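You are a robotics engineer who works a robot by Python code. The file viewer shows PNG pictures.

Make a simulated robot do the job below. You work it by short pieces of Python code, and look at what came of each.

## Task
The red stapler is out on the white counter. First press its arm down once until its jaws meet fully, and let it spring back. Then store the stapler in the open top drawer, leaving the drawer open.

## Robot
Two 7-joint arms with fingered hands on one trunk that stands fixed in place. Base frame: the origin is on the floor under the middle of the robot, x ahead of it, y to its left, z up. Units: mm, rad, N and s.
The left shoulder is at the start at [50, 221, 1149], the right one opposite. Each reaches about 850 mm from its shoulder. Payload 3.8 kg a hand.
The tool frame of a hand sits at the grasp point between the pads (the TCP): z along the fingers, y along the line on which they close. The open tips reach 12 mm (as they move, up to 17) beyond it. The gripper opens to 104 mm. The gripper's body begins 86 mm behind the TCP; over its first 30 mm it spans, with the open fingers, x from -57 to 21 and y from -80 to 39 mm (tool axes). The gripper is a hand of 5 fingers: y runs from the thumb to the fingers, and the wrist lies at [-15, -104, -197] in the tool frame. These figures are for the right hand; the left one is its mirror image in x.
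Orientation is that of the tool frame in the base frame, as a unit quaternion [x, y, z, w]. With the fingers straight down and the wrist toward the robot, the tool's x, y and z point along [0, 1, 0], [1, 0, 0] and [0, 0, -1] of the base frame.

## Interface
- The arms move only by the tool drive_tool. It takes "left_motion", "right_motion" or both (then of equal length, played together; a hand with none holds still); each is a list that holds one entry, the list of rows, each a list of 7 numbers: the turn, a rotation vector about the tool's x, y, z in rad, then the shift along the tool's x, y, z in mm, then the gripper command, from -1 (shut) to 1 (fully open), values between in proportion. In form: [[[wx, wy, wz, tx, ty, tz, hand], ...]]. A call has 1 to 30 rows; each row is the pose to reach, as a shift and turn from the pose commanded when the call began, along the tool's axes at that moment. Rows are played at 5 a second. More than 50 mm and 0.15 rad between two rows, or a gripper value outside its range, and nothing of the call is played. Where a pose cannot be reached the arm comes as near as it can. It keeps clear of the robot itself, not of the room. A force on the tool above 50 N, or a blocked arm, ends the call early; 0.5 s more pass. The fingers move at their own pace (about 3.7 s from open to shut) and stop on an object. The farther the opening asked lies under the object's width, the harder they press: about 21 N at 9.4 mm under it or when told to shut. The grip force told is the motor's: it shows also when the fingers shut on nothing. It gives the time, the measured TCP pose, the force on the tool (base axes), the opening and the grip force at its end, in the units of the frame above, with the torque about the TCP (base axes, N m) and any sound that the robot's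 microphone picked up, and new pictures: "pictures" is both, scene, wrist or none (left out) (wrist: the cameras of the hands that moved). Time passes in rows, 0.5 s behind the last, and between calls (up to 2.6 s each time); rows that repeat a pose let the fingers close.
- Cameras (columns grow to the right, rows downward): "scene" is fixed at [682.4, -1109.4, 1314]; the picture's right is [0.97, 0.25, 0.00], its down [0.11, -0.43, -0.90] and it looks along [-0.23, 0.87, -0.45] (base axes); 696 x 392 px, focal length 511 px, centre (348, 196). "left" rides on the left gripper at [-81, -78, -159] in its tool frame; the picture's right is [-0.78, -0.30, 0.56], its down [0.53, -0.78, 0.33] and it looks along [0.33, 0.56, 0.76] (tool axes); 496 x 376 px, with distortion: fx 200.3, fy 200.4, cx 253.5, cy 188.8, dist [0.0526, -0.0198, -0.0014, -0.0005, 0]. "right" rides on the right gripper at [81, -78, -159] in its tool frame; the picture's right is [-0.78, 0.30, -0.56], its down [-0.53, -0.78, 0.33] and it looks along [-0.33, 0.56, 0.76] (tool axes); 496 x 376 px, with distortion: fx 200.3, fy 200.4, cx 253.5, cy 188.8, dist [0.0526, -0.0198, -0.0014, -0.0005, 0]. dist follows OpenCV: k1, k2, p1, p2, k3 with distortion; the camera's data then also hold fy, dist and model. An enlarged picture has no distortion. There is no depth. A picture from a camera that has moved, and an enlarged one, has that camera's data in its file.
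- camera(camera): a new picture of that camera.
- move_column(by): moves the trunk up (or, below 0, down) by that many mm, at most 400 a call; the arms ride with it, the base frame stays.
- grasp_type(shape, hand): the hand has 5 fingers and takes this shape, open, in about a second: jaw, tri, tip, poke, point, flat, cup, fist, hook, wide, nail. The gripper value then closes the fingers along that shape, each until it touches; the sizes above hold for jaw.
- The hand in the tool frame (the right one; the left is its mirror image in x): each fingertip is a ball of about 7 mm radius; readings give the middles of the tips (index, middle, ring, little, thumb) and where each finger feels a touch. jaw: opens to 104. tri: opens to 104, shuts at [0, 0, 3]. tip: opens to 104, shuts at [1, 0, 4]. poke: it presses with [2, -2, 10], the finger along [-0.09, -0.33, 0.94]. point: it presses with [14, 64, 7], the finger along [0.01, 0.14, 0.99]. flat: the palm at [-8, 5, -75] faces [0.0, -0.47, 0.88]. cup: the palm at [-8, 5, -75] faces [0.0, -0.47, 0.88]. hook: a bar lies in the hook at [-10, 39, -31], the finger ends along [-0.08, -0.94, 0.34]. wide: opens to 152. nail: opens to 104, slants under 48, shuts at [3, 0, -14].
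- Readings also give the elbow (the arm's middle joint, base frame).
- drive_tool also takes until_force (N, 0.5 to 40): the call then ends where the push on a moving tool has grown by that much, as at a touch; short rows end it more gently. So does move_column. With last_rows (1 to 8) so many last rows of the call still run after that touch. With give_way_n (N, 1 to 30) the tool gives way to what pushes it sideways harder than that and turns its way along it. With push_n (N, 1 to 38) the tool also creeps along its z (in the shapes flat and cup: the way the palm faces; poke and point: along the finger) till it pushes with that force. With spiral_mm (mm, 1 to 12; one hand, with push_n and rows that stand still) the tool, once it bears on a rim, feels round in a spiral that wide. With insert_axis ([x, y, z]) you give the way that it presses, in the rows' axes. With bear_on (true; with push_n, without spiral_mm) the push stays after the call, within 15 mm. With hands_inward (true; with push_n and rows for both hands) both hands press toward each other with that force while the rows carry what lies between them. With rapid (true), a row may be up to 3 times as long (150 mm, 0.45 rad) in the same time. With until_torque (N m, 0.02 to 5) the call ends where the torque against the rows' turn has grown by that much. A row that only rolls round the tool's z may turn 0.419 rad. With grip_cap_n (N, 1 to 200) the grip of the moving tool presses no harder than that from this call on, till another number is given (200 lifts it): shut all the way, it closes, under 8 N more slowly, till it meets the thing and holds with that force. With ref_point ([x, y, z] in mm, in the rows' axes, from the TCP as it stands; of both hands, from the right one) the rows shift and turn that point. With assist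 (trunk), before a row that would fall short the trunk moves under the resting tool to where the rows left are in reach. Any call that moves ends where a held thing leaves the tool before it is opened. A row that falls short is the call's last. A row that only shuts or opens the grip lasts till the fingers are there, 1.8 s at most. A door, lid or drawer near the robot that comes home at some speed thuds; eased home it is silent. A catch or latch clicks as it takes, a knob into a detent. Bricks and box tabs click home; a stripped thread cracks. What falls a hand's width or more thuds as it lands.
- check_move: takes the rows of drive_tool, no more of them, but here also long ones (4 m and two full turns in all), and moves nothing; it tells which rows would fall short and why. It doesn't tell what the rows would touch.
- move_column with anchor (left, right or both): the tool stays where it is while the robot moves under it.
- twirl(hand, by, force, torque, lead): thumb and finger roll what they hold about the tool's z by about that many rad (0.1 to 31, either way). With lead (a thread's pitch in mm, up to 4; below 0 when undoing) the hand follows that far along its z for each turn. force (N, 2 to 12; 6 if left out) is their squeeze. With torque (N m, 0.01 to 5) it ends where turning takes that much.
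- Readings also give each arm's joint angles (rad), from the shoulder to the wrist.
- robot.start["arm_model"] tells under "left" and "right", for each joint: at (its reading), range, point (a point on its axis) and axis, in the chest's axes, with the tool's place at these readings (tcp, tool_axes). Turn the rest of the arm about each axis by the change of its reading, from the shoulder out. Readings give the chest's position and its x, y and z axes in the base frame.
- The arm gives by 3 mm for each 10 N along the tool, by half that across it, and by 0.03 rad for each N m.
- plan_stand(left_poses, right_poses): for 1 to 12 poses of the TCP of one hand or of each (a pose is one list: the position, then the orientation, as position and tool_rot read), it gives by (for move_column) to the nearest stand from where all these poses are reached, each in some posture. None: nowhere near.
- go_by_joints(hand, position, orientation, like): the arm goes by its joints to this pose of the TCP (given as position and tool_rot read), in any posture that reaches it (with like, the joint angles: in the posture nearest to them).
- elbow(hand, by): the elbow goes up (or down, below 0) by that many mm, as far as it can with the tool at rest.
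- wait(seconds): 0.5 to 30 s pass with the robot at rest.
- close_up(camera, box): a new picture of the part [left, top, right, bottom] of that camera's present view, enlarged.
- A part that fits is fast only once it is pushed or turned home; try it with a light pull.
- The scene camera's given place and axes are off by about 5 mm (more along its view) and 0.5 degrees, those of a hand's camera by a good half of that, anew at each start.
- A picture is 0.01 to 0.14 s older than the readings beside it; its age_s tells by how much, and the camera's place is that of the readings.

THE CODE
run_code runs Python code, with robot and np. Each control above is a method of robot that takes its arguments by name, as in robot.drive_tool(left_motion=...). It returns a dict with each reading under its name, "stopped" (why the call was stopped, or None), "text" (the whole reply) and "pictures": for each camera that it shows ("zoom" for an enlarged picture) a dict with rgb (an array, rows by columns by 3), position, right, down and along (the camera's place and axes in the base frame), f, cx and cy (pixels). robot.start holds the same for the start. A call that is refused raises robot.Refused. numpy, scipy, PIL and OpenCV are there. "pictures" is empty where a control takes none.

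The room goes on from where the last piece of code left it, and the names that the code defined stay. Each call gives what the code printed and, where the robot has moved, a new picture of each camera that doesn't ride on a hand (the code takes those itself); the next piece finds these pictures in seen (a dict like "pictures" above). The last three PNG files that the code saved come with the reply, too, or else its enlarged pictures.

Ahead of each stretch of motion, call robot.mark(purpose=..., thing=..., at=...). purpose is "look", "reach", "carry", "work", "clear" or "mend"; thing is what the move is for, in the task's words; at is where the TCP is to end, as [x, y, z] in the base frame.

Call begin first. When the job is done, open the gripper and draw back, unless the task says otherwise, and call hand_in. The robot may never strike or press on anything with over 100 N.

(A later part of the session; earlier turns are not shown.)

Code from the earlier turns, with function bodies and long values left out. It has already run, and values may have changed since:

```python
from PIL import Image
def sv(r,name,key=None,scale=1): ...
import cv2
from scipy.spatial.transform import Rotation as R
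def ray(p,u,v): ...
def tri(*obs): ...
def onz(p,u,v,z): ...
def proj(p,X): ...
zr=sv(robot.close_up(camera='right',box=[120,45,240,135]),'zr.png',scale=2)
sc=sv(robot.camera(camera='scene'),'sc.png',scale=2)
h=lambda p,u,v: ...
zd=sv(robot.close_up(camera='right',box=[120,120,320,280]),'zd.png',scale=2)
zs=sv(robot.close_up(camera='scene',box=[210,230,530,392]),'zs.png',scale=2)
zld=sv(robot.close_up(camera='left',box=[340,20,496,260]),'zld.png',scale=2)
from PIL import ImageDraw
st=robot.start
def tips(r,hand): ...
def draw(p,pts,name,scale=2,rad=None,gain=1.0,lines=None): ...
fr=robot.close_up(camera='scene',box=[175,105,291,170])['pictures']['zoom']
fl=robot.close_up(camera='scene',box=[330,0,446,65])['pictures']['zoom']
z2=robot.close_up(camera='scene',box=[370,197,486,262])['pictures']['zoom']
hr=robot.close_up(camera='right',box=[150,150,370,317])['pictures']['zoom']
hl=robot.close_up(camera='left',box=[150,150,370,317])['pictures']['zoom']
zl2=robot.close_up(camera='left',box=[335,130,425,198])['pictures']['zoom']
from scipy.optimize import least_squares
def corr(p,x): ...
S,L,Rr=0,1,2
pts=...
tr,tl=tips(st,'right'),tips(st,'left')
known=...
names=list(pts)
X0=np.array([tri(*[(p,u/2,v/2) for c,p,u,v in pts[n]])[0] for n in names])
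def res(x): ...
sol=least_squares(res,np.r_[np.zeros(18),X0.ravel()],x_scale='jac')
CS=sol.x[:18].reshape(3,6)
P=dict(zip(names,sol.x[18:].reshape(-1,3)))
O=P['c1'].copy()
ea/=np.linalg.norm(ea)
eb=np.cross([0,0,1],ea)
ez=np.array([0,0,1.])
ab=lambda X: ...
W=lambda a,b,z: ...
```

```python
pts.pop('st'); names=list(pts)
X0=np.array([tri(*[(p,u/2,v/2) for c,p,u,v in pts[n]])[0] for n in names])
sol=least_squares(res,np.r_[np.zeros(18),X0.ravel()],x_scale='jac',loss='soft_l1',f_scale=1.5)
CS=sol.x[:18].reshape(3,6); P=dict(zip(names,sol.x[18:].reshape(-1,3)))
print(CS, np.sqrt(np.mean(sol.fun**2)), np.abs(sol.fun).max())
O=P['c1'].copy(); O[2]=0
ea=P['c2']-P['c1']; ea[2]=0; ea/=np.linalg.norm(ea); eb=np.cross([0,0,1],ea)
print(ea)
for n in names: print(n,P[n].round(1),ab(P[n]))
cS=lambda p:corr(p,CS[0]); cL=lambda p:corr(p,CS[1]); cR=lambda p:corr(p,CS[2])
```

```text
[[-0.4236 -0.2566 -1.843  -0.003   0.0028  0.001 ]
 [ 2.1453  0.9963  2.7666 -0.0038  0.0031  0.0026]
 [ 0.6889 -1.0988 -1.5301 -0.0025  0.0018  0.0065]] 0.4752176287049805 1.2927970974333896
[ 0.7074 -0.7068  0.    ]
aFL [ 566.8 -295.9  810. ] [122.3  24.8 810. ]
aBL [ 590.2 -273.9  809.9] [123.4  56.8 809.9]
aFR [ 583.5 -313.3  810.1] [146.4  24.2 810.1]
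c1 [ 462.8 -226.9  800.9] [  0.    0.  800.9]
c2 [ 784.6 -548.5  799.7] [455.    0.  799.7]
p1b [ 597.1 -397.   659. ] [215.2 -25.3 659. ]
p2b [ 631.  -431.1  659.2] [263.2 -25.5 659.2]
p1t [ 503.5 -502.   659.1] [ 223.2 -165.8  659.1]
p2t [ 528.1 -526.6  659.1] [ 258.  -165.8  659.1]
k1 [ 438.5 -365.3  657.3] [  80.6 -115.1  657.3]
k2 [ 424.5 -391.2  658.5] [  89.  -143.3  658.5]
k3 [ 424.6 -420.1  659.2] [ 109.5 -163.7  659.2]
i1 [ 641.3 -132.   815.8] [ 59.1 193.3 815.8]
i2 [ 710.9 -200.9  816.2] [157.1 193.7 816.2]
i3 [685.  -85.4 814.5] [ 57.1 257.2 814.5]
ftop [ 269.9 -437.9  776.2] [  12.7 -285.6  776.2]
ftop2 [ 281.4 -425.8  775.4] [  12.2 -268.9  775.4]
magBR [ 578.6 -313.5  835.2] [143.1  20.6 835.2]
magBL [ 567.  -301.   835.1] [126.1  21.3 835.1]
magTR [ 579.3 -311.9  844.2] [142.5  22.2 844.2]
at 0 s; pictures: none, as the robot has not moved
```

```python
def redmask(p):
    im=p['rgb'].astype(float); m=((im[...,0]>1.5*im[...,1])&(im[...,0]>40)).astype(np.uint8)
    return cv2.morphologyEx(m,cv2.MORPH_CLOSE,np.ones((25,25),np.uint8))
A,B,Z=np.meshgrid(np.arange(105,170,1.),np.arange(5,190,1.),np.arange(815,885,1.),indexing='ij')
V=O+A[...,None]*ea+B[...,None]*eb+Z[...,None]*ez
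ok=np.ones(A.shape,bool)
for p in (cS(z2),cL(zl2),cR(zr)):
    m=redmask(p); D=V-p['position']; w=D@p['along']
    u=(p['cx']+p['f']*(D@p['right'])/w).astype(int); v=(p['cy']+p['f']*(D@p['down'])/w).astype(int)
    ins=(u>=0)&(u<m.shape[1])&(v>=0)&(v<m.shape[0])
    ok&=ins&(m[v.clip(0,m.shape[0]-1),u.clip(0,m.shape[1]-1)]>0)
for j in range(10,180,8):
    k=ok[:,j]
    if k.any(): print(B[0,j,0],'a',A[:,j][k].min(),A[:,j][k].max(),'z',Z[:,j][k].min(),Z[:,j][k].max(),'top@135',Z[30,j][k[30]].max() if k[30].any() else None)
for u,v in [(440,663),(700,585),(1090,457),(1114,420),(281,580),(340,640)]: print('S base',ab(onz(cS(z2),u/2,v/2,800.5)))
for u,v in [(100,416),(450,461),(830,508),(63,375),(932,380),(915,445)]: print('L base',ab(onz(cL(zl2),u/2,v/2,802)))
for u,v in [(950,435),(1085,397)]: print('block',ab(onz(cS(z2),u/2,v/2,809)))
def ona(p,u,v,a):
    o,d=ray(p,u,v); return ab(o+d*(a-(o-O)@ea)/(d@ea))
for u,v in [(470,392),(600,366),(750,340),(900,318),(1095,295)]: print('cover lower edge',ona(cS(z2),u/2,v/2,150))
for u,v in [(360,256),(450,220),(600,182),(750,162),(900,153),(1010,155)]: print('cover upper edge',ona(cS(z2),u/2,v/2,125))
# drawer
for u,v in [(243,508),(700,340),(860,288)]: print('floor edge',ab(onz(cS(zs),u/2,v/2,655)))
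for u,v in [(150,367),(690,186)]: print('wall top',ona(cS(zs),u/2,v/2,42))
for u,v in [(582,528),(560,550),(510,551)]: print('keys',ab(onz(cS(zs),u/2,v/2,657)))
for u,v in [(326,610),(737,455),(596,65),(577,261),(615,358),(535,150),(607,155)]: print('zd',ab(onz(cR(zd),u/2,v/2,656)))
print('stamp knob',ab(tri(h(cS(sc),1060,428),h(cL(zld),373,284))[0]))
print('printer corner',ab(onz(cL(zld),515/2,243/2,800)))
```

```text
23.0 a 125.0 144.0 z 846.0 868.0 top@135 867.0
31.0 a 118.0 152.0 z 839.0 871.0 top@135 867.0
39.0 a 117.0 153.0 z 834.0 871.0 top@135 867.0
47.0 a 116.0 154.0 z 832.0 871.0 top@135 867.0
55.0 a 116.0 155.0 z 831.0 870.0 top@135 867.0
63.0 a 116.0 156.0 z 830.0 870.0 top@135 866.0
71.0 a 116.0 156.0 z 830.0 869.0 top@135 865.0
79.0 a 116.0 156.0 z 829.0 868.0 top@135 864.0
87.0 a 117.0 157.0 z 828.0 866.0 top@135 863.0
95.0 a 117.0 157.0 z 828.0 865.0 top@135 861.0
103.0 a 117.0 158.0 z 827.0 863.0 top@135 860.0
111.0 a 117.0 158.0 z 825.0 862.0 top@135 858.0
119.0 a 118.0 158.0 z 824.0 860.0 top@135 856.0
127.0 a 118.0 158.0 z 823.0 866.0 top@135 855.0
135.0 a 119.0 158.0 z 822.0 861.0 top@135 859.0
143.0 a 116.0 158.0 z 820.0 862.0 top@135 854.0
151.0 a 115.0 156.0 z 819.0 862.0 top@135 848.0
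159.0 a 125.0 152.0 z 818.0 846.0 top@135 846.0
167.0 a 137.0 141.0 z 819.0 823.0 top@135 None
S base [150.6  25.9 800.5]
S base [153.2  74.4 800.5]
S base [154.5 153.3 800.5]
S base [147.6 164.7 800.5]
S base [118.6  18.5 800.5]
S base [137.5  16.5 800.5]
L base [120.1 154.3 802. ]
L base [118.1  86.4 802. ]
L base [116.7  25.  802. ]
L base [128.9 164.5 802. ]
L base [143.4  14.8 802. ]
L base [130.5  15.  802. ]
block [148.2 128.2 809. ]
block [150.1 155.1 809. ]
cover lower edge [150.   28.9 847.5]
cover lower edge [150.   53.6 844.7]
cover lower edge [150.   83.  840.7]
cover lower edge [150.  113.5 835.8]
cover lower edge [150.  154.9 828.1]
cover upper edge [125.   25.9 859.7]
cover upper edge [125.   42.7 861.2]
cover upper edge [125.   71.7 859.9]
cover upper edge [125.  101.8 855.2]
cover upper edge [125.  133.2 848.3]
cover upper edge [125.  157.1 841.5]
floor edge [  52.1 -222.3  655. ]
floor edge [ 52.5  14.4 655. ]
floor edge [ 57.4 106.6 655. ]
wall top [  42.  -253.4  736.9]
wall top [ 42.   13.5 738. ]
keys [ 140.  -102.3  657. ]
keys [ 146.9 -117.1  657. ]
keys [ 136.7 -135.6  657. ]
zd [  82.3 -255.3  656. ]
zd [ 395.1 -256.   656. ]
zd [402.1  70.  656. ]
zd [317.7 -87.9 656. ]
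zd [ 320.  -162.9  656. ]
zd [316.4   0.5 656. ]
zd [379.6  -8.1 656. ]
stamp knob [236.6 241.6 861.9]
printer corner [314.2 164.3 800. ]
at 0 s; pictures: none, as the robot has not moved
```

```python
from scipy.spatial.transform import Slerp
from scipy.interpolate import CubicSpline, PchipInterpolator
last=robot.start
def pose(r=None):
    r=r or last
    return np.array(r['right_position'],float),R.from_quat(r['right_tool_rot'])
def torows(Ps,Rs,gs,p0,R0):
    return [[*map(float,(R0.inv()*Rk).as_rotvec()),*map(float,R0.inv().apply(Pk-p0)),float(g)] for Pk,Rk,g in zip(Ps,Rs,gs)]
def ease(n):
    t=np.arange(1,n+1)/n; return 0.5-0.5*np.cos(np.pi*t)
def bez(C,n):
    from math import comb
    C=np.array(C,float); k=len(C)-1; t=np.linspace(0,1,400)
    Q=sum(comb(k,i)*(t**i*(1-t)**(k-i))[:,None]*C[i] for i in range(k+1))
    s=np.r_[0,np.cumsum(np.linalg.norm(np.diff(Q,axis=0),axis=1))]
    e=ease(n)*s[-1]
    return np.array([np.interp(e,s,Q[:,i]) for i in range(3)]).T
def path(ctrl,R1,n,g,start=None):
    p0,R0=start or pose()
    Ps=bez([p0]+list(ctrl),n); Rs=Slerp([0,1],R.concatenate([R0,R1]))(ease(n).clip(0,1))
    gs=[g]*n if np.isscalar(g) else g
    return torows(Ps,Rs,gs,p0,R0)
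def show(r):
    print('stopped:',r['stopped'],'t',r['t'])
    print('\n'.join(l for l in r['text'].split('\n') if not l.startswith('left_')))
    print('TCP ab',ab(np.array(r['right_position'])),'index tip',ab(tips(r,'right')[0]))
Rg=R.from_matrix(np.array([eb,ea,-ez]).T)
Rp=Rg*R.from_rotvec([-0.28,0,0])
print('finger dir',Rp.apply([-0.09,-0.33,0.94]))
tipc=np.array([2.6,0.3,3.4])
hov=W(135,40,864+7+25)-Rp.apply(tipc)
rows=path([hov+[-30,-15,50],hov],Rp,13,1)
print(robot.check_move(right_motion=[rows])['text'])
p0,R0=pose()
key=[(hov,Rp),(hov-[0,0,60],Rp),(hov,Rp),(W(136,95,900),Rg),(W(136,95,845),Rg),(W(136,95,900),Rg),(W(178,-130,890),Rg),(W(178,-130,700),Rg),(W(178,-130,950),Rg)]
print(robot.check_move(right_motion=[torows([k[0] for k in key],[k[1] for k in key],[1]*len(key),p0,R0)])['text'])
```

```text
finger dir [-0.1042 -0.0231 -0.9946]
every row is in reach
right fingertips at the last pose, as now bent (base frame): [[628.0, -331.0, 914.0], [617.0, -344.0, 913.0], [604.0, -355.0, 917.0], [588.0, -361.0, 934.0], [544.0, -256.0, 882.0]]
every row is in reach
right fingertips at the last pose, as now bent (base frame): [[542.0, -482.0, 948.0], [530.0, -494.0, 947.0], [518.0, -507.0, 951.0], [506.0, -516.0, 970.0], [455.0, -403.0, 949.0]]
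at 0 s; pictures: scene
```

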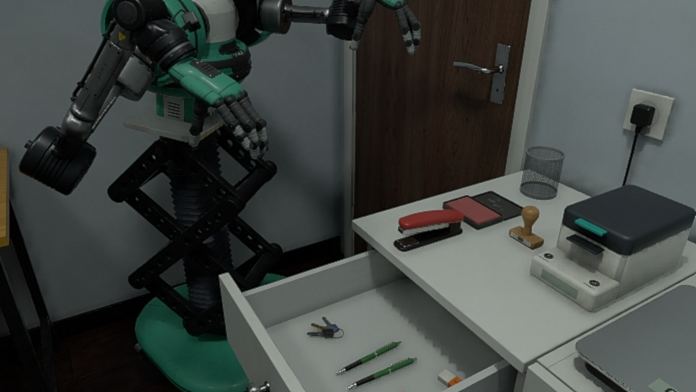

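```python
robot.mark(purpose='reach',thing='red stapler',at=[float(x) for x in hov])
last=robot.grasp_type(shape='poke',hand='right'); show(last)
tipc=np.array(last['right_fingertips'][0])
assert np.linalg.norm(tipc-[2.6,0.3,3.4])<6, tipc
hov=W(135,40,864+7+20)-Rp.apply(tipc)
last=robot.drive_tool(right_motion=[path([hov+[-30,-15,50],hov],Rp,13,1)],pictures='wrist'); show(last)
rw=last['pictures']['right']
mid=[[W(134.5,22,862),W(135,40,864),W(135.6,70,862),W(136.3,100,857),W(137.3,155,843)]]
draw(cR(rw),[W(135,40,864)],'a.png',lines=mid,gain=1.3)
q=robot.close_up(camera='scene',box=[350,170,510,260])['pictures']['zoom']
draw(cS(q),[W(135,40,864),tips(last,'right')[0]],'b.png',lines=mid,gain=1.4)
q2=robot.close_up(camera='right',box=[150,130,330,266])['pictures']['zoom']
draw(cR(q2),[W(135,40,864),tips(last,'right')[0]],'c.png',lines=mid,gain=1.4)
```

```text
stopped: None t 1.6
t: 1.6
right_position: [308.2, -429.4, 1026.7]
right_tool_rot: [0.707, 0.707, -0.001, -0.001]
right_contact_force: [-0.5, 0.0, 0.0]
right_torque: [-0.01, -0.01, -0.03]
right_width: 0.0
right_gripper_force: 0.1
right_shape: poke
right_fingertips: [[2.0, 7.2, 4.4], [-10.1, -3.4, -45.0], [-24.8, -7.3, -49.9], [-37.9, -8.2, -57.2], [11.4, 1.2, -37.7]]
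right_joint angles: [-0.246, 0.792, 1.14, 2.402, 1.297, -1.822, 0.099]
right_elbow: [-7.7, -448.8, 970.0]
trunk travel left (down, up): [-227.0, 230.0]
chest position: [10.5, 0.0, 1154.0]
chest axes: [[0.9903, 0.0, -0.1388], [0.0, 1.0, 0.0001], [0.1388, -0.0001, 0.9903]]
TCP ab [  33.8 -252.5 1026.7] index tip [  37.4 -246.  1022.3]
Traceback (most recent call last):
  File "code10", line 5, in <module>
    assert np.linalg.norm(tipc-[2.6,0.3,3.4])<6, tipc
           ^^^^^^^^^^^^^^^^^^^^^^^^^^^^^^^^^^^^
AssertionError: [2.  7.2 4.4]
at 2 s; pictures: scene
```

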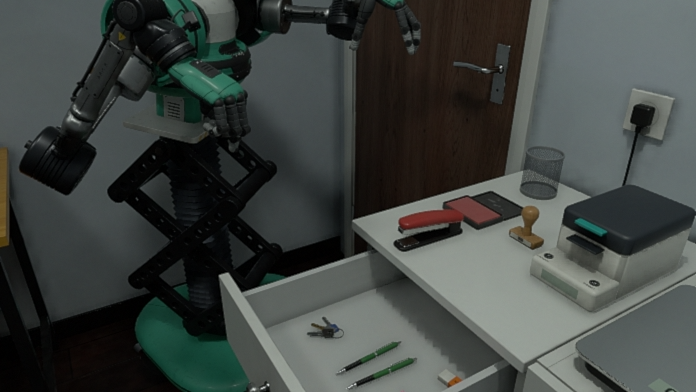

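```python
r=robot.close_up(camera='scene',box=[175,100,291,165]); print(r['text'])
draw(cS(r['pictures']['zoom']),tips(last,'right'),'a.png',rad=7,gain=1.6)
r=robot.close_up(camera='right',box=[180,150,360,286])
draw(cR(r['pictures']['zoom']),tips(last,'right'),'b.png',rad=7,gain=1.6)
print(robot.check_move(right_motion=[[[0,0,0,0,0,0,1]]])['text'], tips(last,'right'))
```

```text
6.00 times; it has an f, cx and cy of its own
every row is in reach
right fingertips at the last pose, as now bent (base frame): [[315.0, -428.0, 1022.0], [305.0, -439.0, 1072.0], [301.0, -455.0, 1077.0], [299.0, -468.0, 1084.0], [309.0, -419.0, 1065.0]] [[ 315.3875 -427.4    1022.2796]
 [ 304.9273 -439.5    1071.7094]
 [ 301.0412 -454.2    1076.6205]
 [ 300.1618 -467.3    1083.923 ]
 [ 309.5066 -418.     1064.3965]]
at 2 s; pictures: scene, a.png, b.png
```

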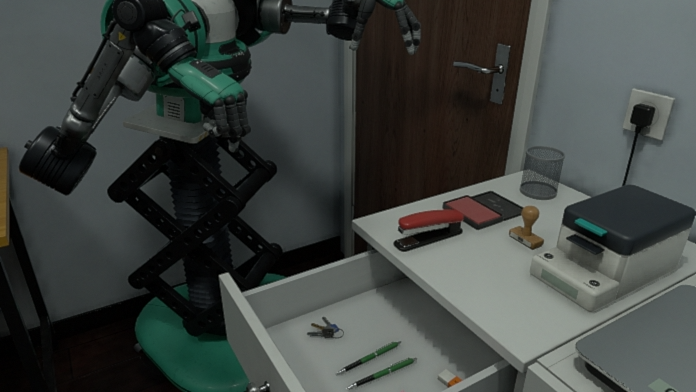

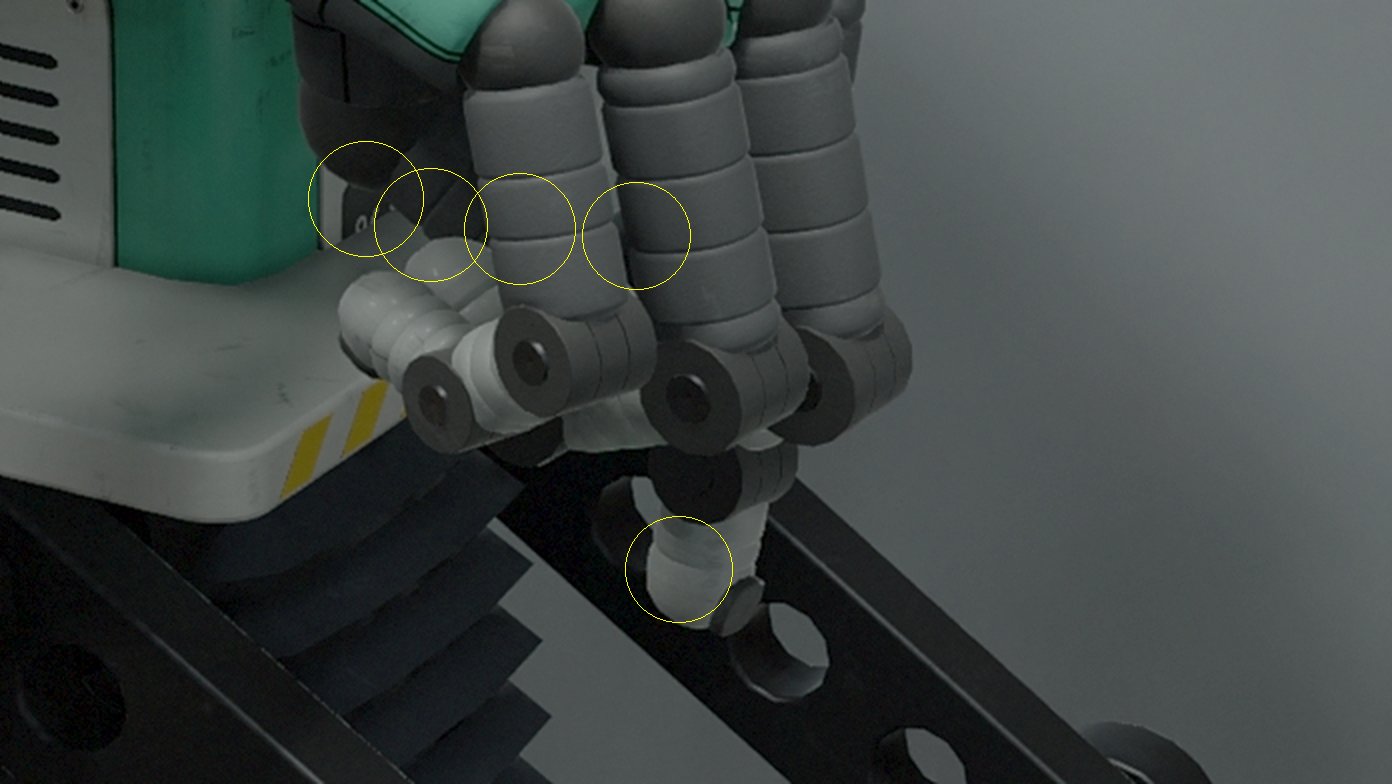

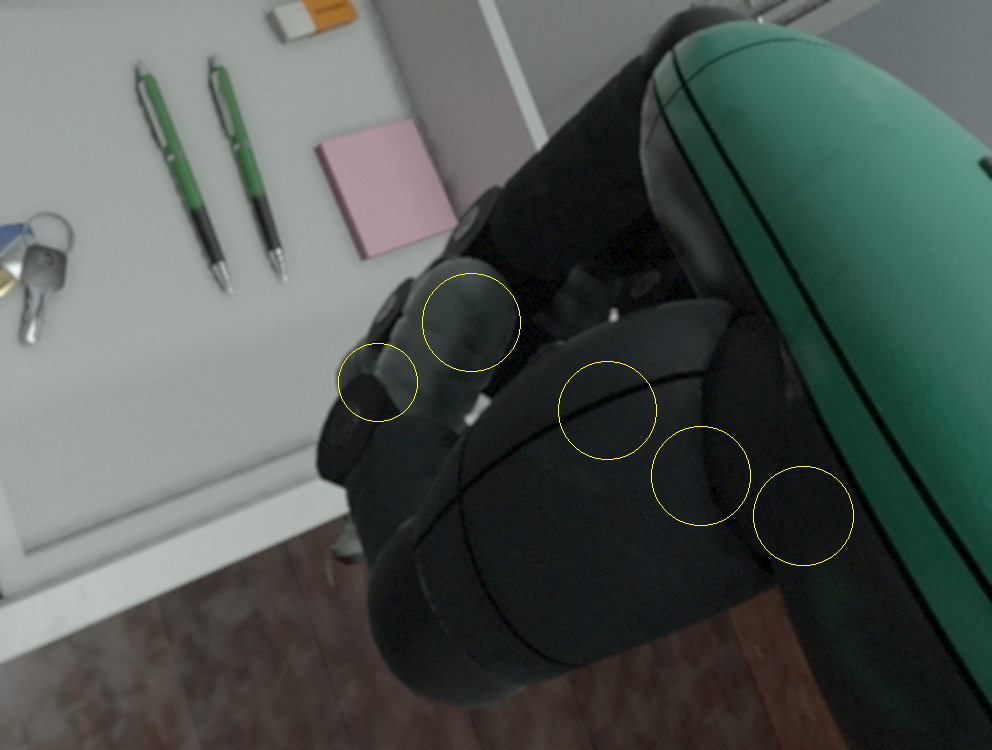

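```python
tipc=np.array([2.6,0.5,3.4])
hov=W(135,40,864+7+20)-Rp.apply(tipc)
robot.mark(purpose='reach',thing='red stapler',at=[float(x) for x in hov])
last=robot.drive_tool(right_motion=[path([hov+[-30,-15,50],hov],Rp,13,1)],pictures='wrist'); show(last)
rw=last['pictures']['right']
mid=[[W(134.5,22,862),W(135,40,864),W(135.6,70,862),W(136.3,100,857),W(137.3,155,843)]]
draw(cR(rw),[W(135,40,864)],'a.png',lines=mid,gain=1.3)
q=robot.close_up(camera='scene',box=[350,170,510,260])['pictures']['zoom']
draw(cS(q),[W(135,40,864),tips(last,'right')[0]],'b.png',lines=mid,gain=1.4)
q2=robot.close_up(camera='right',box=[130,150,310,286])['pictures']['zoom']
draw(cR(q2),[W(135,40,864),tips(last,'right')[0]],'c.png',lines=mid,gain=1.4)
```

```text
stopped: None t 4.9
t: 4.9
right_position: [584.8, -295.1, 895.2]
right_tool_rot: [0.914, 0.38, 0.055, 0.131]
right_contact_force: [-0.2, -1.0, -0.1]
right_torque: [0.01, -0.04, 0.04]
right_width: 0.0
right_gripper_force: 0.0
right_shape: poke
right_fingertips: [[2.4, 1.0, 3.5], [-9.4, -4.4, -47.1], [-25.4, -6.5, -56.0], [-37.0, -8.6, -61.7], [6.4, -3.4, -40.2]]
right_joint angles: [-0.948, 2.459, 0.679, 1.838, 0.862, -1.293, 2.142]
right_elbow: [272.0, -390.1, 1239.7]
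right joints allow a turn about the tool's z of: [0.524, -1.396]
trunk travel left (down, up): [-227.0, 230.0]
chest position: [10.6, 0.1, 1154.0]
chest axes: [[0.9903, 0.0, -0.139], [0.0, 1.0, 0.0001], [0.139, -0.0001, 0.9903]]
TCP ab [134.5  38.  895.2] index tip [136.4  40.4 892.1]
at 5 s; pictures: scene, a.png, b.png, c.png
```

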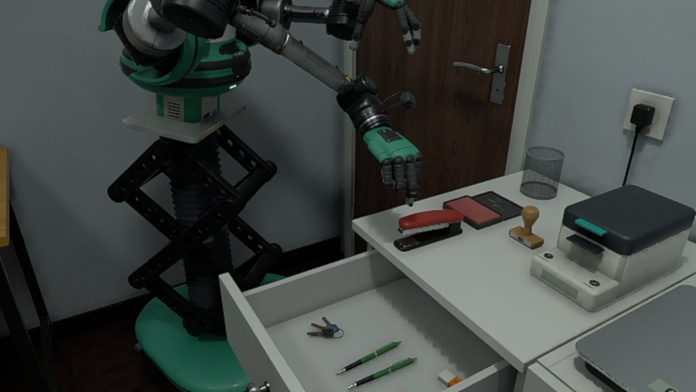

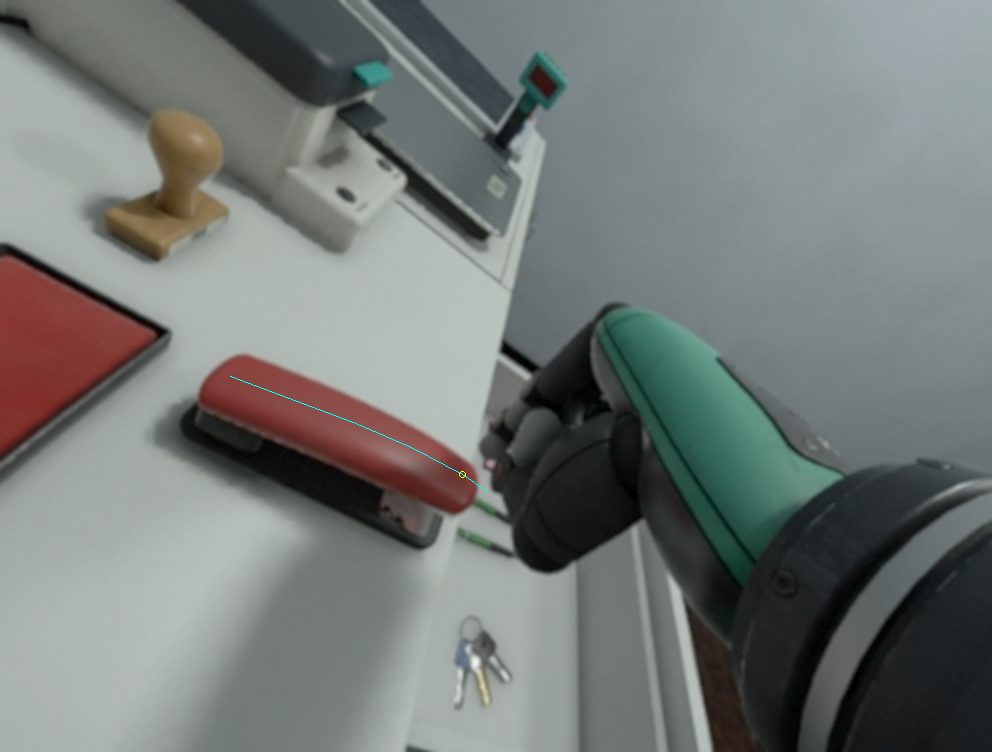

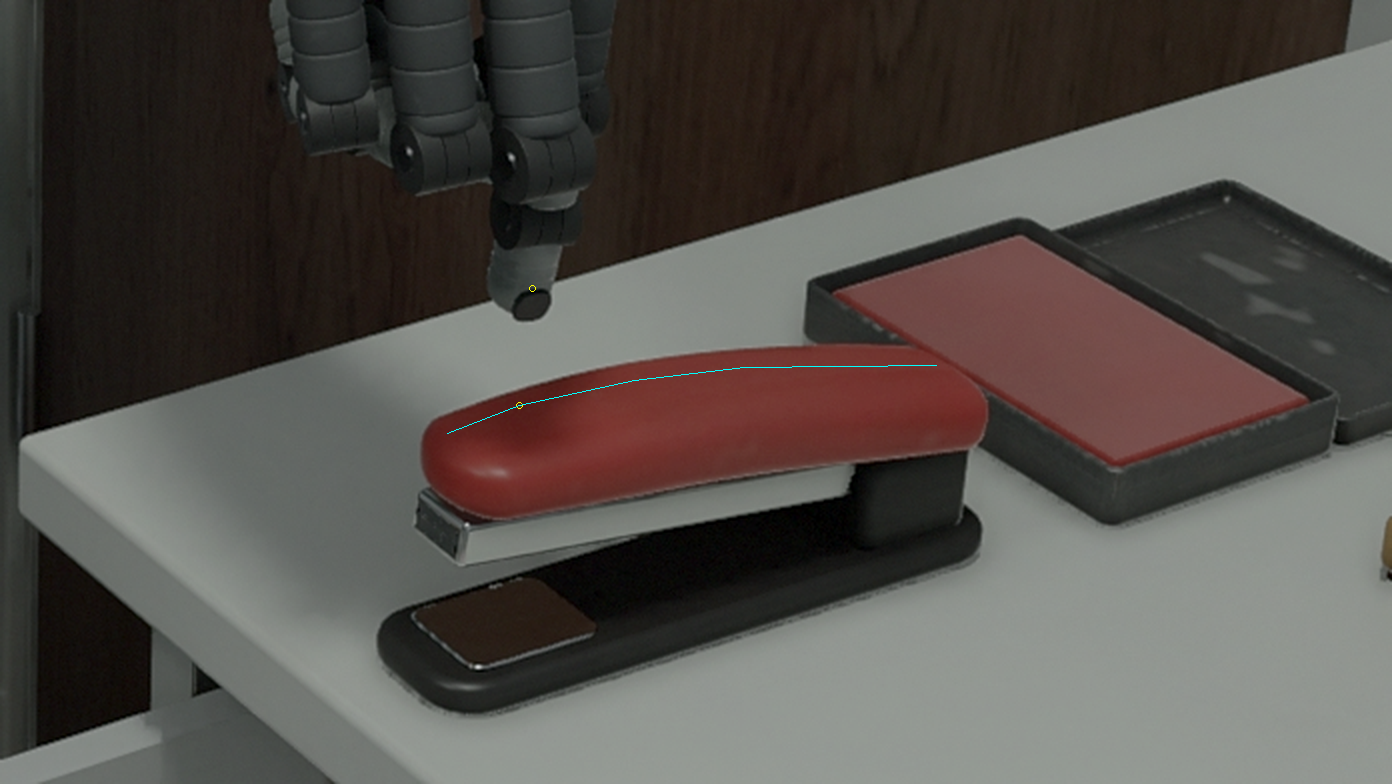

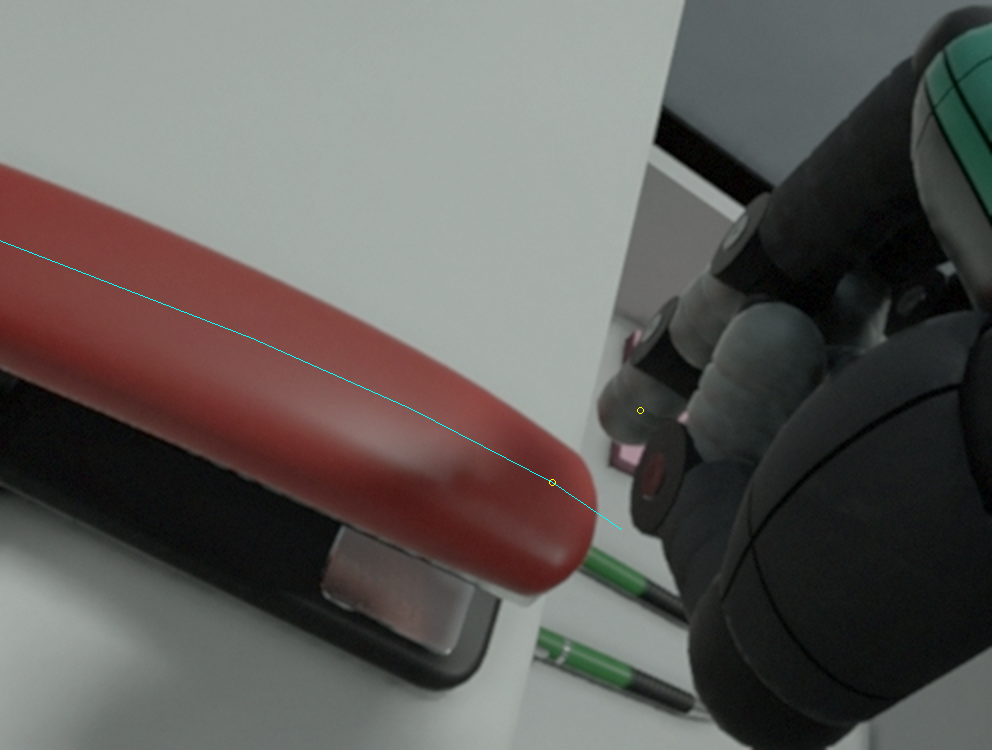

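```python
print('anvil check',ab(onz(cR(q2),449/2,652/2,810)),ab(onz(cR(q2),325/2,588/2,810)))
p0,R0=pose(); off=R0.apply([2.5,0.8,3.5])
zs_=[888,883,878,873.5,869.5,865.5,861.5,857.5,854,851,848.5,846,844,842.5,841,840]
def bz(z):
    z=min(max(z,847.5),869); return 148-np.sqrt(106**2+47**2-(z-822)**2)
Ps=[W(135+max(0,(z-875)/17*1.2),bz(z)-max(0,(z-875)/17*1.6),z)-off for z in zs_]
robot.mark(purpose='work',thing="red stapler's arm",at=[float(x) for x in Ps[-1]])
last=robot.drive_tool(right_motion=[torows(Ps,[R0]*len(Ps),[1]*len(Ps),p0,R0)],until_force=33); show(last)
cmd=(Ps[-1],R0)
q=robot.close_up(camera='scene',box=[370,197,486,262])['pictures']['zoom']
draw(cS(q),[tips(last,'right')[0]],'b.png',gain=1.6)
q2=robot.close_up(camera='right',box=[70,130,310,312])['pictures']['zoom']
draw(cR(q2),[tips(last,'right')[0]],'c.png',gain=1.6)
```

```text
anvil check [124.1  27.8 810. ] [125.2  58.1 810. ]
stopped: None t 8.5
t: 8.5
right_position: [578.2, -297.6, 850.4]
right_tool_rot: [0.914, 0.379, 0.059, 0.133]
right_contact_force: [-1.4, -2.3, 14.7]
right_torque: [-0.02, -0.07, -0.01]
right_width: 0.0
right_gripper_force: 0.1
right_shape: poke
right_fingertips: [[1.8, 0.7, 2.9], [-9.4, -4.4, -47.1], [-25.4, -6.5, -56.0], [-37.0, -8.6, -61.7], [6.4, -3.4, -40.2]]
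right_touch: [[6.0, 2.6, 11.0], -, -, -, -]
right_joint angles: [-1.051, 2.487, 0.656, 1.799, 0.782, -1.269, 2.239]
right_elbow: [285.0, -384.6, 1216.4]
right joints allow a turn about the tool's z of: [0.349, -2.793]
trunk travel left (down, up): [-227.0, 230.0]
chest position: [7.9, -0.2, 1153.6]
chest axes: [[0.9906, -0.0002, -0.137], [0.0002, 1.0, -0.0005], [0.137, 0.0005, 0.9906]]
heard: thud
TCP ab [131.6  31.6 850.4] index tip [133.1  33.4 847.8]
at 9 s; pictures: scene, b.png, c.png
```

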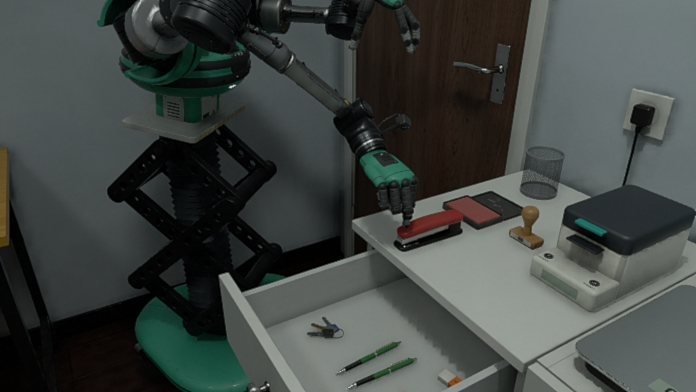

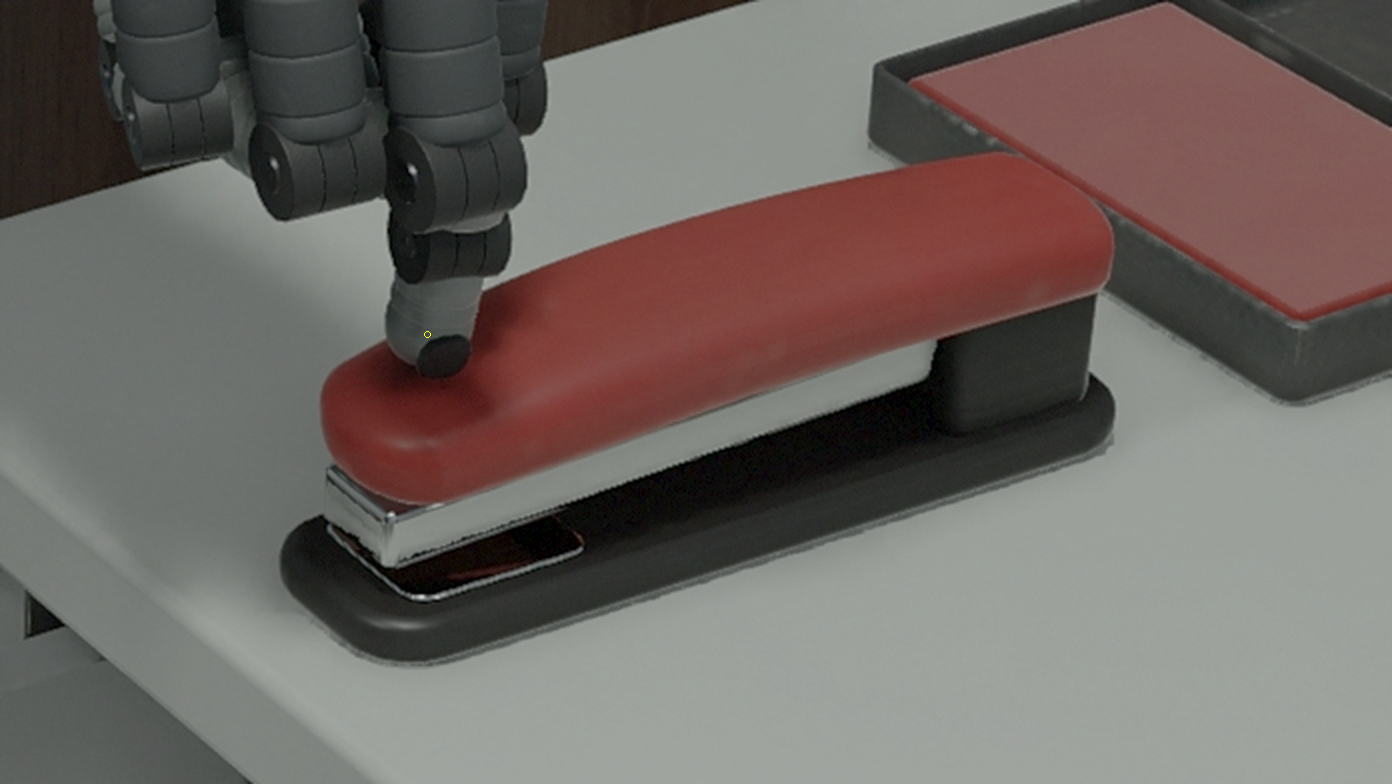

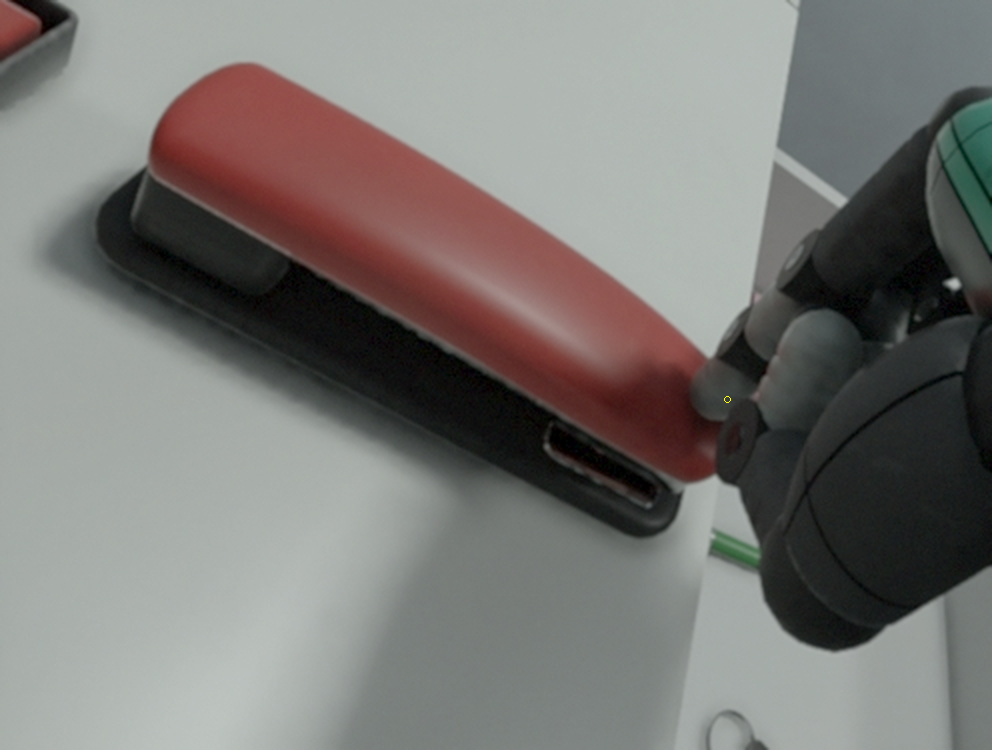

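```python
print('mag corner before',ona(cS(z2),394/2,457/2,143.1),'now',ona(cS(q),388/2,568/2,143.1))
qa=q
d=[(0.4,0.2,-2),(0.8,0.4,-4),(1.2,0.6,-6),(1.5,0.8,-7.5),(1.8,1.0,-9)]
Ps=[cmd[0]+a*ea+b*eb+z*ez for a,b,z in d]
robot.mark(purpose='work',thing="red stapler's arm",at=[float(x) for x in Ps[-1]])
last=robot.drive_tool(right_motion=[torows(Ps,[cmd[1]]*len(Ps),[1]*len(Ps),*cmd)],until_force=20); show(last)
cmd=(Ps[-1],cmd[1])
q=robot.close_up(camera='scene',box=[370,197,486,262])['pictures']['zoom']
draw(cS(q),[tips(last,'right')[0]],'b.png',gain=1.6)
q2=robot.close_up(camera='right',box=[70,130,310,312])['pictures']['zoom']
draw(cR(q2),[tips(last,'right')[0]],'c.png',gain=1.6)
```

```text
mag corner before [143.1  20.6 835. ] now [143.1  20.6 815.3]
stopped: None t 9.9
t: 9.9
right_position: [579.7, -298.3, 849.3]
right_tool_rot: [0.915, 0.375, 0.062, 0.137]
right_contact_force: [-6.4, -3.9, 27.7]
right_torque: [-0.01, -0.15, -0.03]
right_width: 0.0
right_gripper_force: 0.1
right_shape: poke
right_fingertips: [[3.1, -2.0, 2.5], [-9.4, -4.4, -47.1], [-25.4, -6.5, -56.0], [-37.0, -8.6, -61.7], [5.6, -4.3, -40.9]]
right_touch: [[4.4, 2.4, 8.2], -, -, -, -]
right_joint angles: [-1.063, 2.491, 0.656, 1.789, 0.773, -1.267, 2.248]
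right_elbow: [285.8, -384.2, 1218.9]
right joints allow a turn about the tool's z of: [0.175, -2.793]
trunk travel left (down, up): [-227.0, 230.0]
chest position: [5.9, 1.4, 1155.1]
chest axes: [[0.9909, -0.0004, -0.1349], [0.0002, 1.0, -0.001], [0.1349, 0.0009, 0.9909]]
TCP ab [133.1  32.2 849.3] index tip [132.   35.3 846.4]
at 10 s; pictures: scene, b.png, c.png
```

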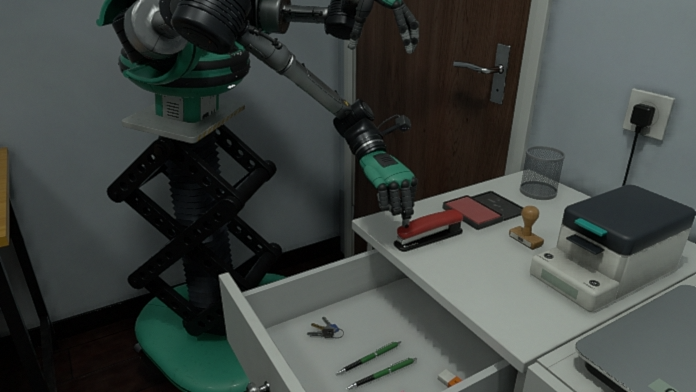

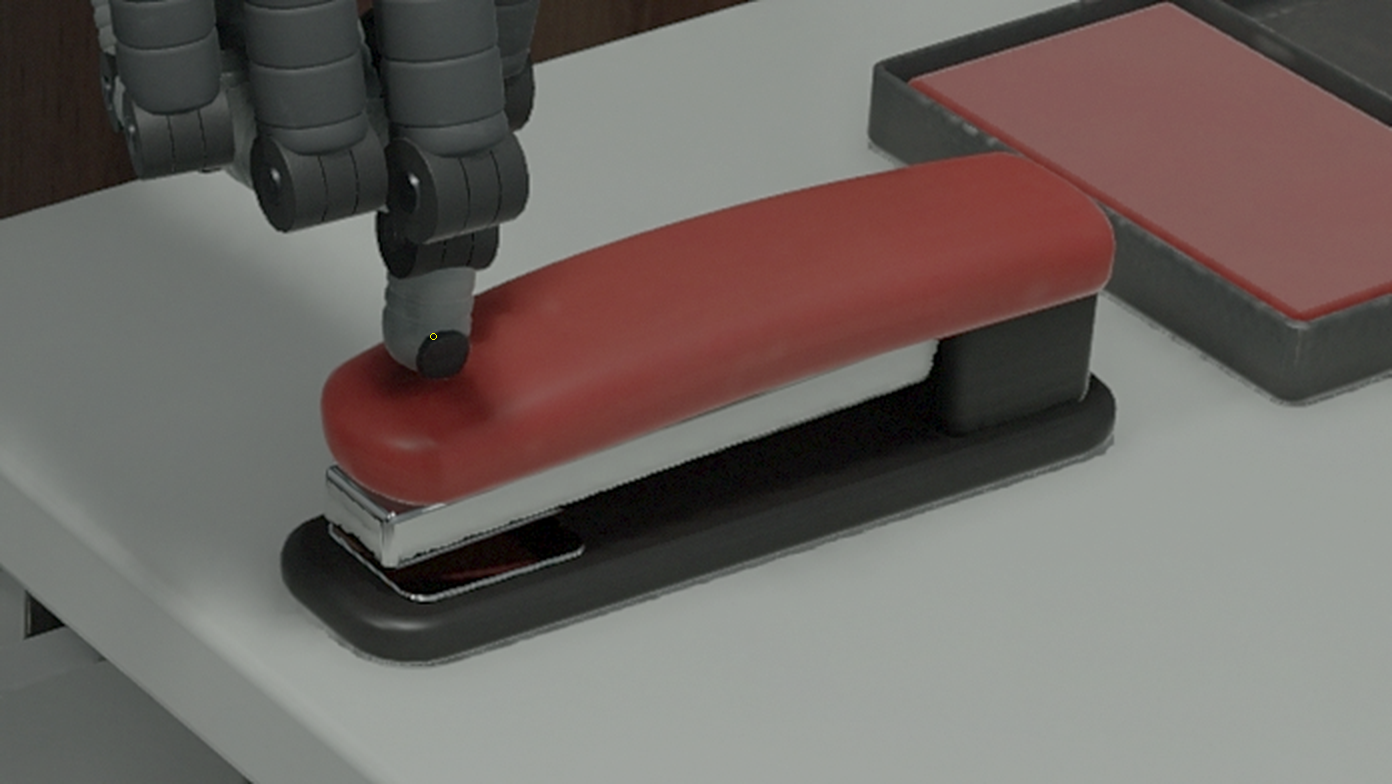

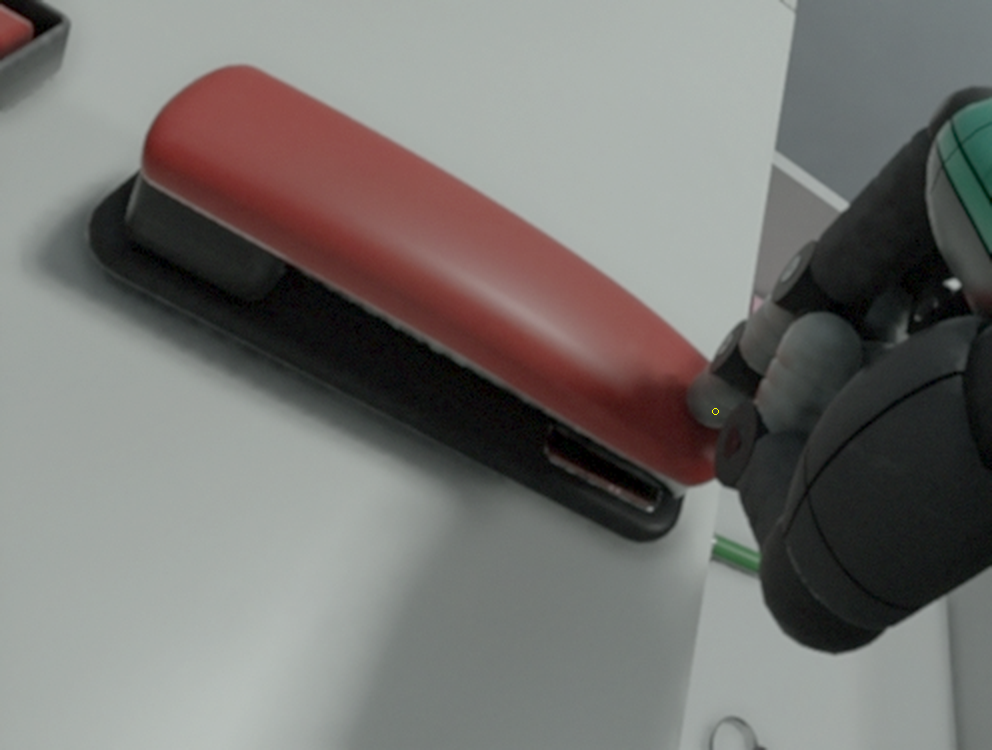

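```python
g=lambda p,b:cv2.cvtColor(p['rgb'],cv2.COLOR_RGB2GRAY).astype(np.float32)[b[1]:b[3],b[0]:b[2]]
for nm,b in [('mag front',(150,215,270,282)),('base front',(130,290,260,345)),('pad',(560,100,690,220))]:
    A_,B_=g(qa,b),g(q,b); M=np.eye(2,3,dtype=np.float32)
    cv2.findTransformECC(A_,B_,M,cv2.MOTION_TRANSLATION); print(nm,M[:,2]/3.2,'mm')
print('mag bottom front',ona(cS(q),388/2,568/2,143.1),'rear',ona(cS(q),928/2,381/2,145.4))
print('open: front',ona(cS(z2),394/2,457/2,143.1),'rear',ona(cS(z2),928/2,360/2,145.4))
im=Image.fromarray(np.clip(255*(q['rgb']/255.)**(1/2.0),0,255).astype(np.uint8)).crop((130,200,330,340)).resize((1200,840),Image.BICUBIC); im.save('a.png')
q3=robot.close_up(camera='left',box=[335,130,425,198])['pictures']['zoom']; draw(q3,[],'b.png',gain=1.8)
```

```text
mag front [0.1386 0.0409] mm
base front [0.0686 0.0179] mm
pad [0.0072 0.0017] mm
mag bottom front [143.1  20.6 815.3] rear [145.4 125.1 818.5]
open: front [143.1  20.6 835. ] rear [145.4 124.6 822.6]
at 10 s; pictures: a.png, b.png
```

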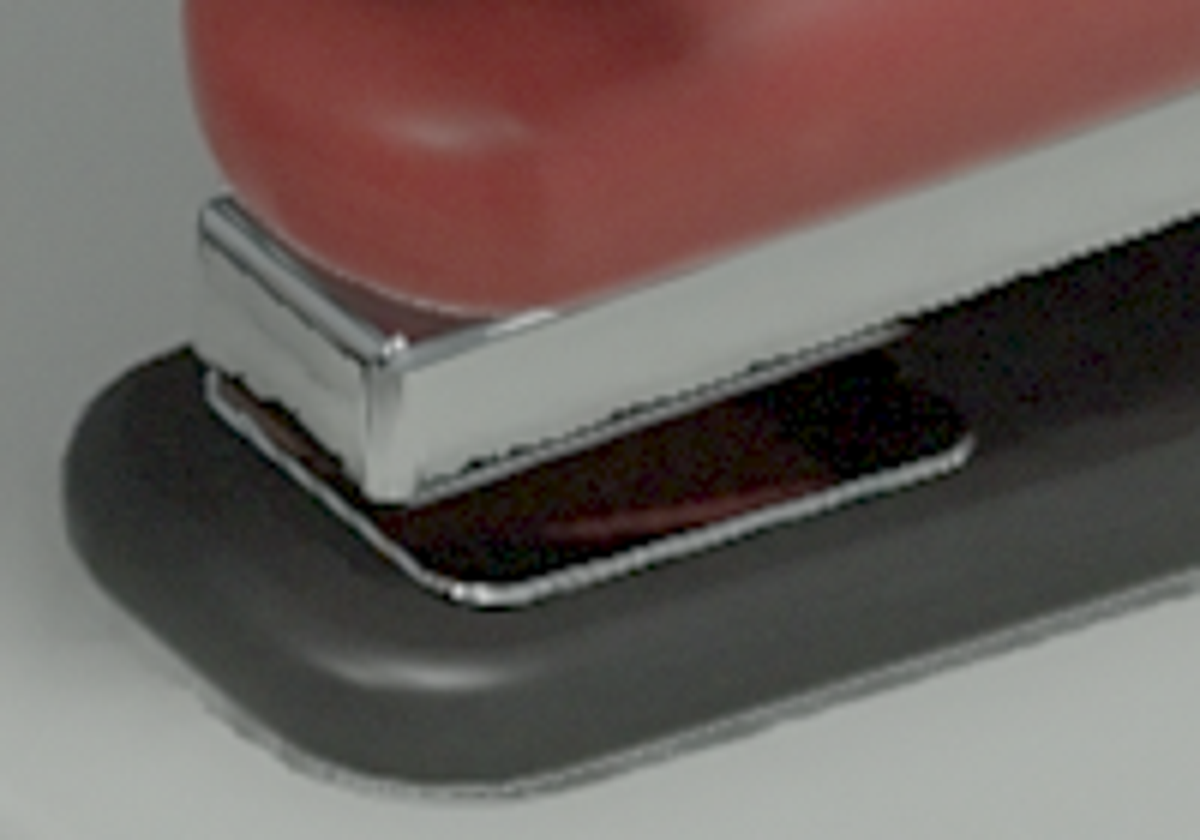

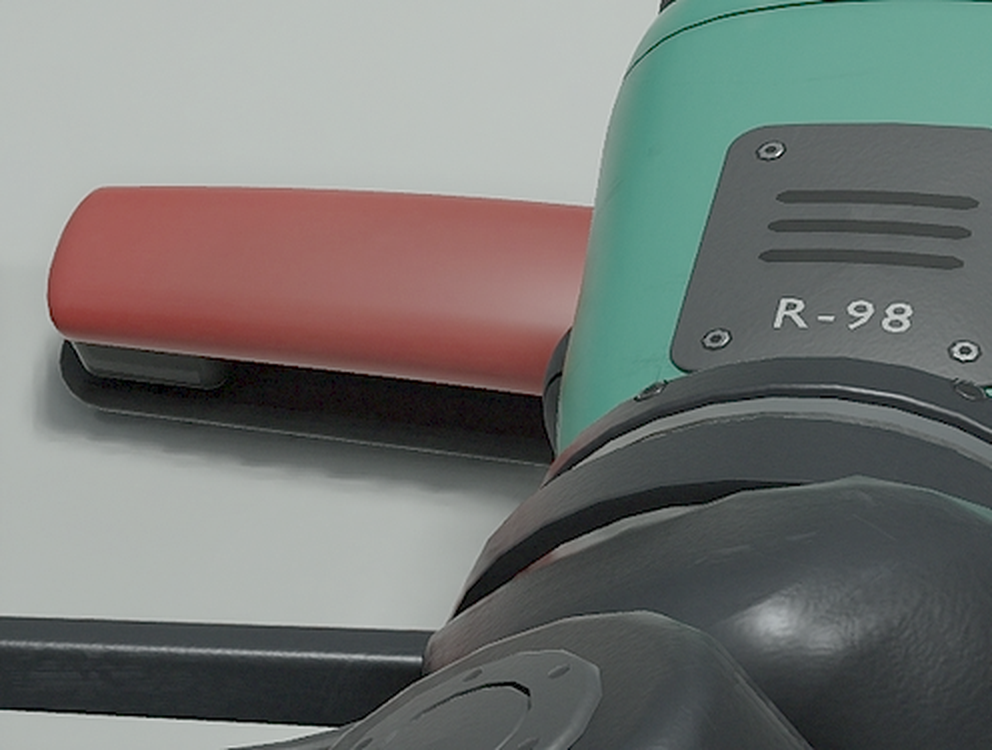

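```python
p0,R0=cmd
hov2=W(136.5,97,897)
up=[p0+(-0.8*ea-0.4*eb+5*ez),p0+(-1.8*ea-1*eb+13*ez)]+[W(135,bz(z),z)-off for z in (852,860,868,877)]
C=[up[-1],up[-1]+25*ez+4*eb,hov2+6*ez-25*eb,hov2]
ts=np.array([0.15,0.33,0.52,0.7,0.85,0.95,1.0])
arc=[(1-t)**3*C[0]+3*t*(1-t)**2*C[1]+3*t*t*(1-t)*C[2]+t**3*C[3] for t in ts]
Rs=[R0]*len(up)+list(Slerp([0,1],R.concatenate([R0,Rg]))(ease(7).clip(0,1)))
rows=torows(up+arc,Rs,[1]*13,p0,R0)
print(robot.check_move(right_motion=[rows])['text'])
robot.mark(purpose='clear',thing="red stapler's arm",at=[float(x) for x in hov2])
last=robot.drive_tool(right_motion=[rows]); show(last)
cmd=(hov2,Rg)
q=robot.close_up(camera='scene',box=[370,197,486,262])['pictures']['zoom']
draw(cS(q),[],'b.png',gain=1.6)
q2=robot.close_up(camera='right',box=[110,150,350,332])['pictures']['zoom']
draw(cR(q2),[W(136.3,97,857)],'c.png',gain=1.6,lines=[[W(116.7,15,801),W(152.5,15,801),W(155.8,165,801),W(120.2,165,801),W(116.7,15,801)]])
```

```text
every row is in reach
right fingertips at the last pose, as now bent (base frame): [[628.0, -251.0, 895.0], [618.0, -259.0, 944.0], [604.0, -268.0, 952.0], [594.0, -275.0, 959.0], [628.0, -248.0, 938.0]]
stopped: None t 12.9
t: 12.9
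right_position: [627.3, -254.6, 896.4]
right_tool_rot: [0.924, 0.382, -0.001, 0.0]
right_contact_force: [-0.6, -0.3, 0.0]
right_torque: [-0.04, -0.01, 0.0]
right_width: 0.0
right_gripper_force: 0.1
right_shape: poke
right_fingertips: [[1.5, -0.4, 2.9], [-9.4, -4.4, -47.1], [-25.4, -6.5, -56.0], [-37.0, -8.6, -61.7], [6.1, -3.2, -41.5]]
right_joint angles: [-1.049, 2.562, 0.845, 1.485, 1.262, -1.166, 1.787]
right_elbow: [297.0, -361.4, 1226.8]
right joints allow a turn about the tool's z of: [0.175, -1.92]
trunk travel left (down, up): [-227.0, 230.0]
chest position: [10.5, 0.4, 1153.4]
chest axes: [[0.9903, 0.0, -0.1392], [0.0, 1.0, 0.0], [0.1392, -0.0001, 0.9903]]
TCP ab [135.9  96.7 896.4] index tip [135.5  98.2 893.5]
at 13 s; pictures: scene, b.png, c.png
```

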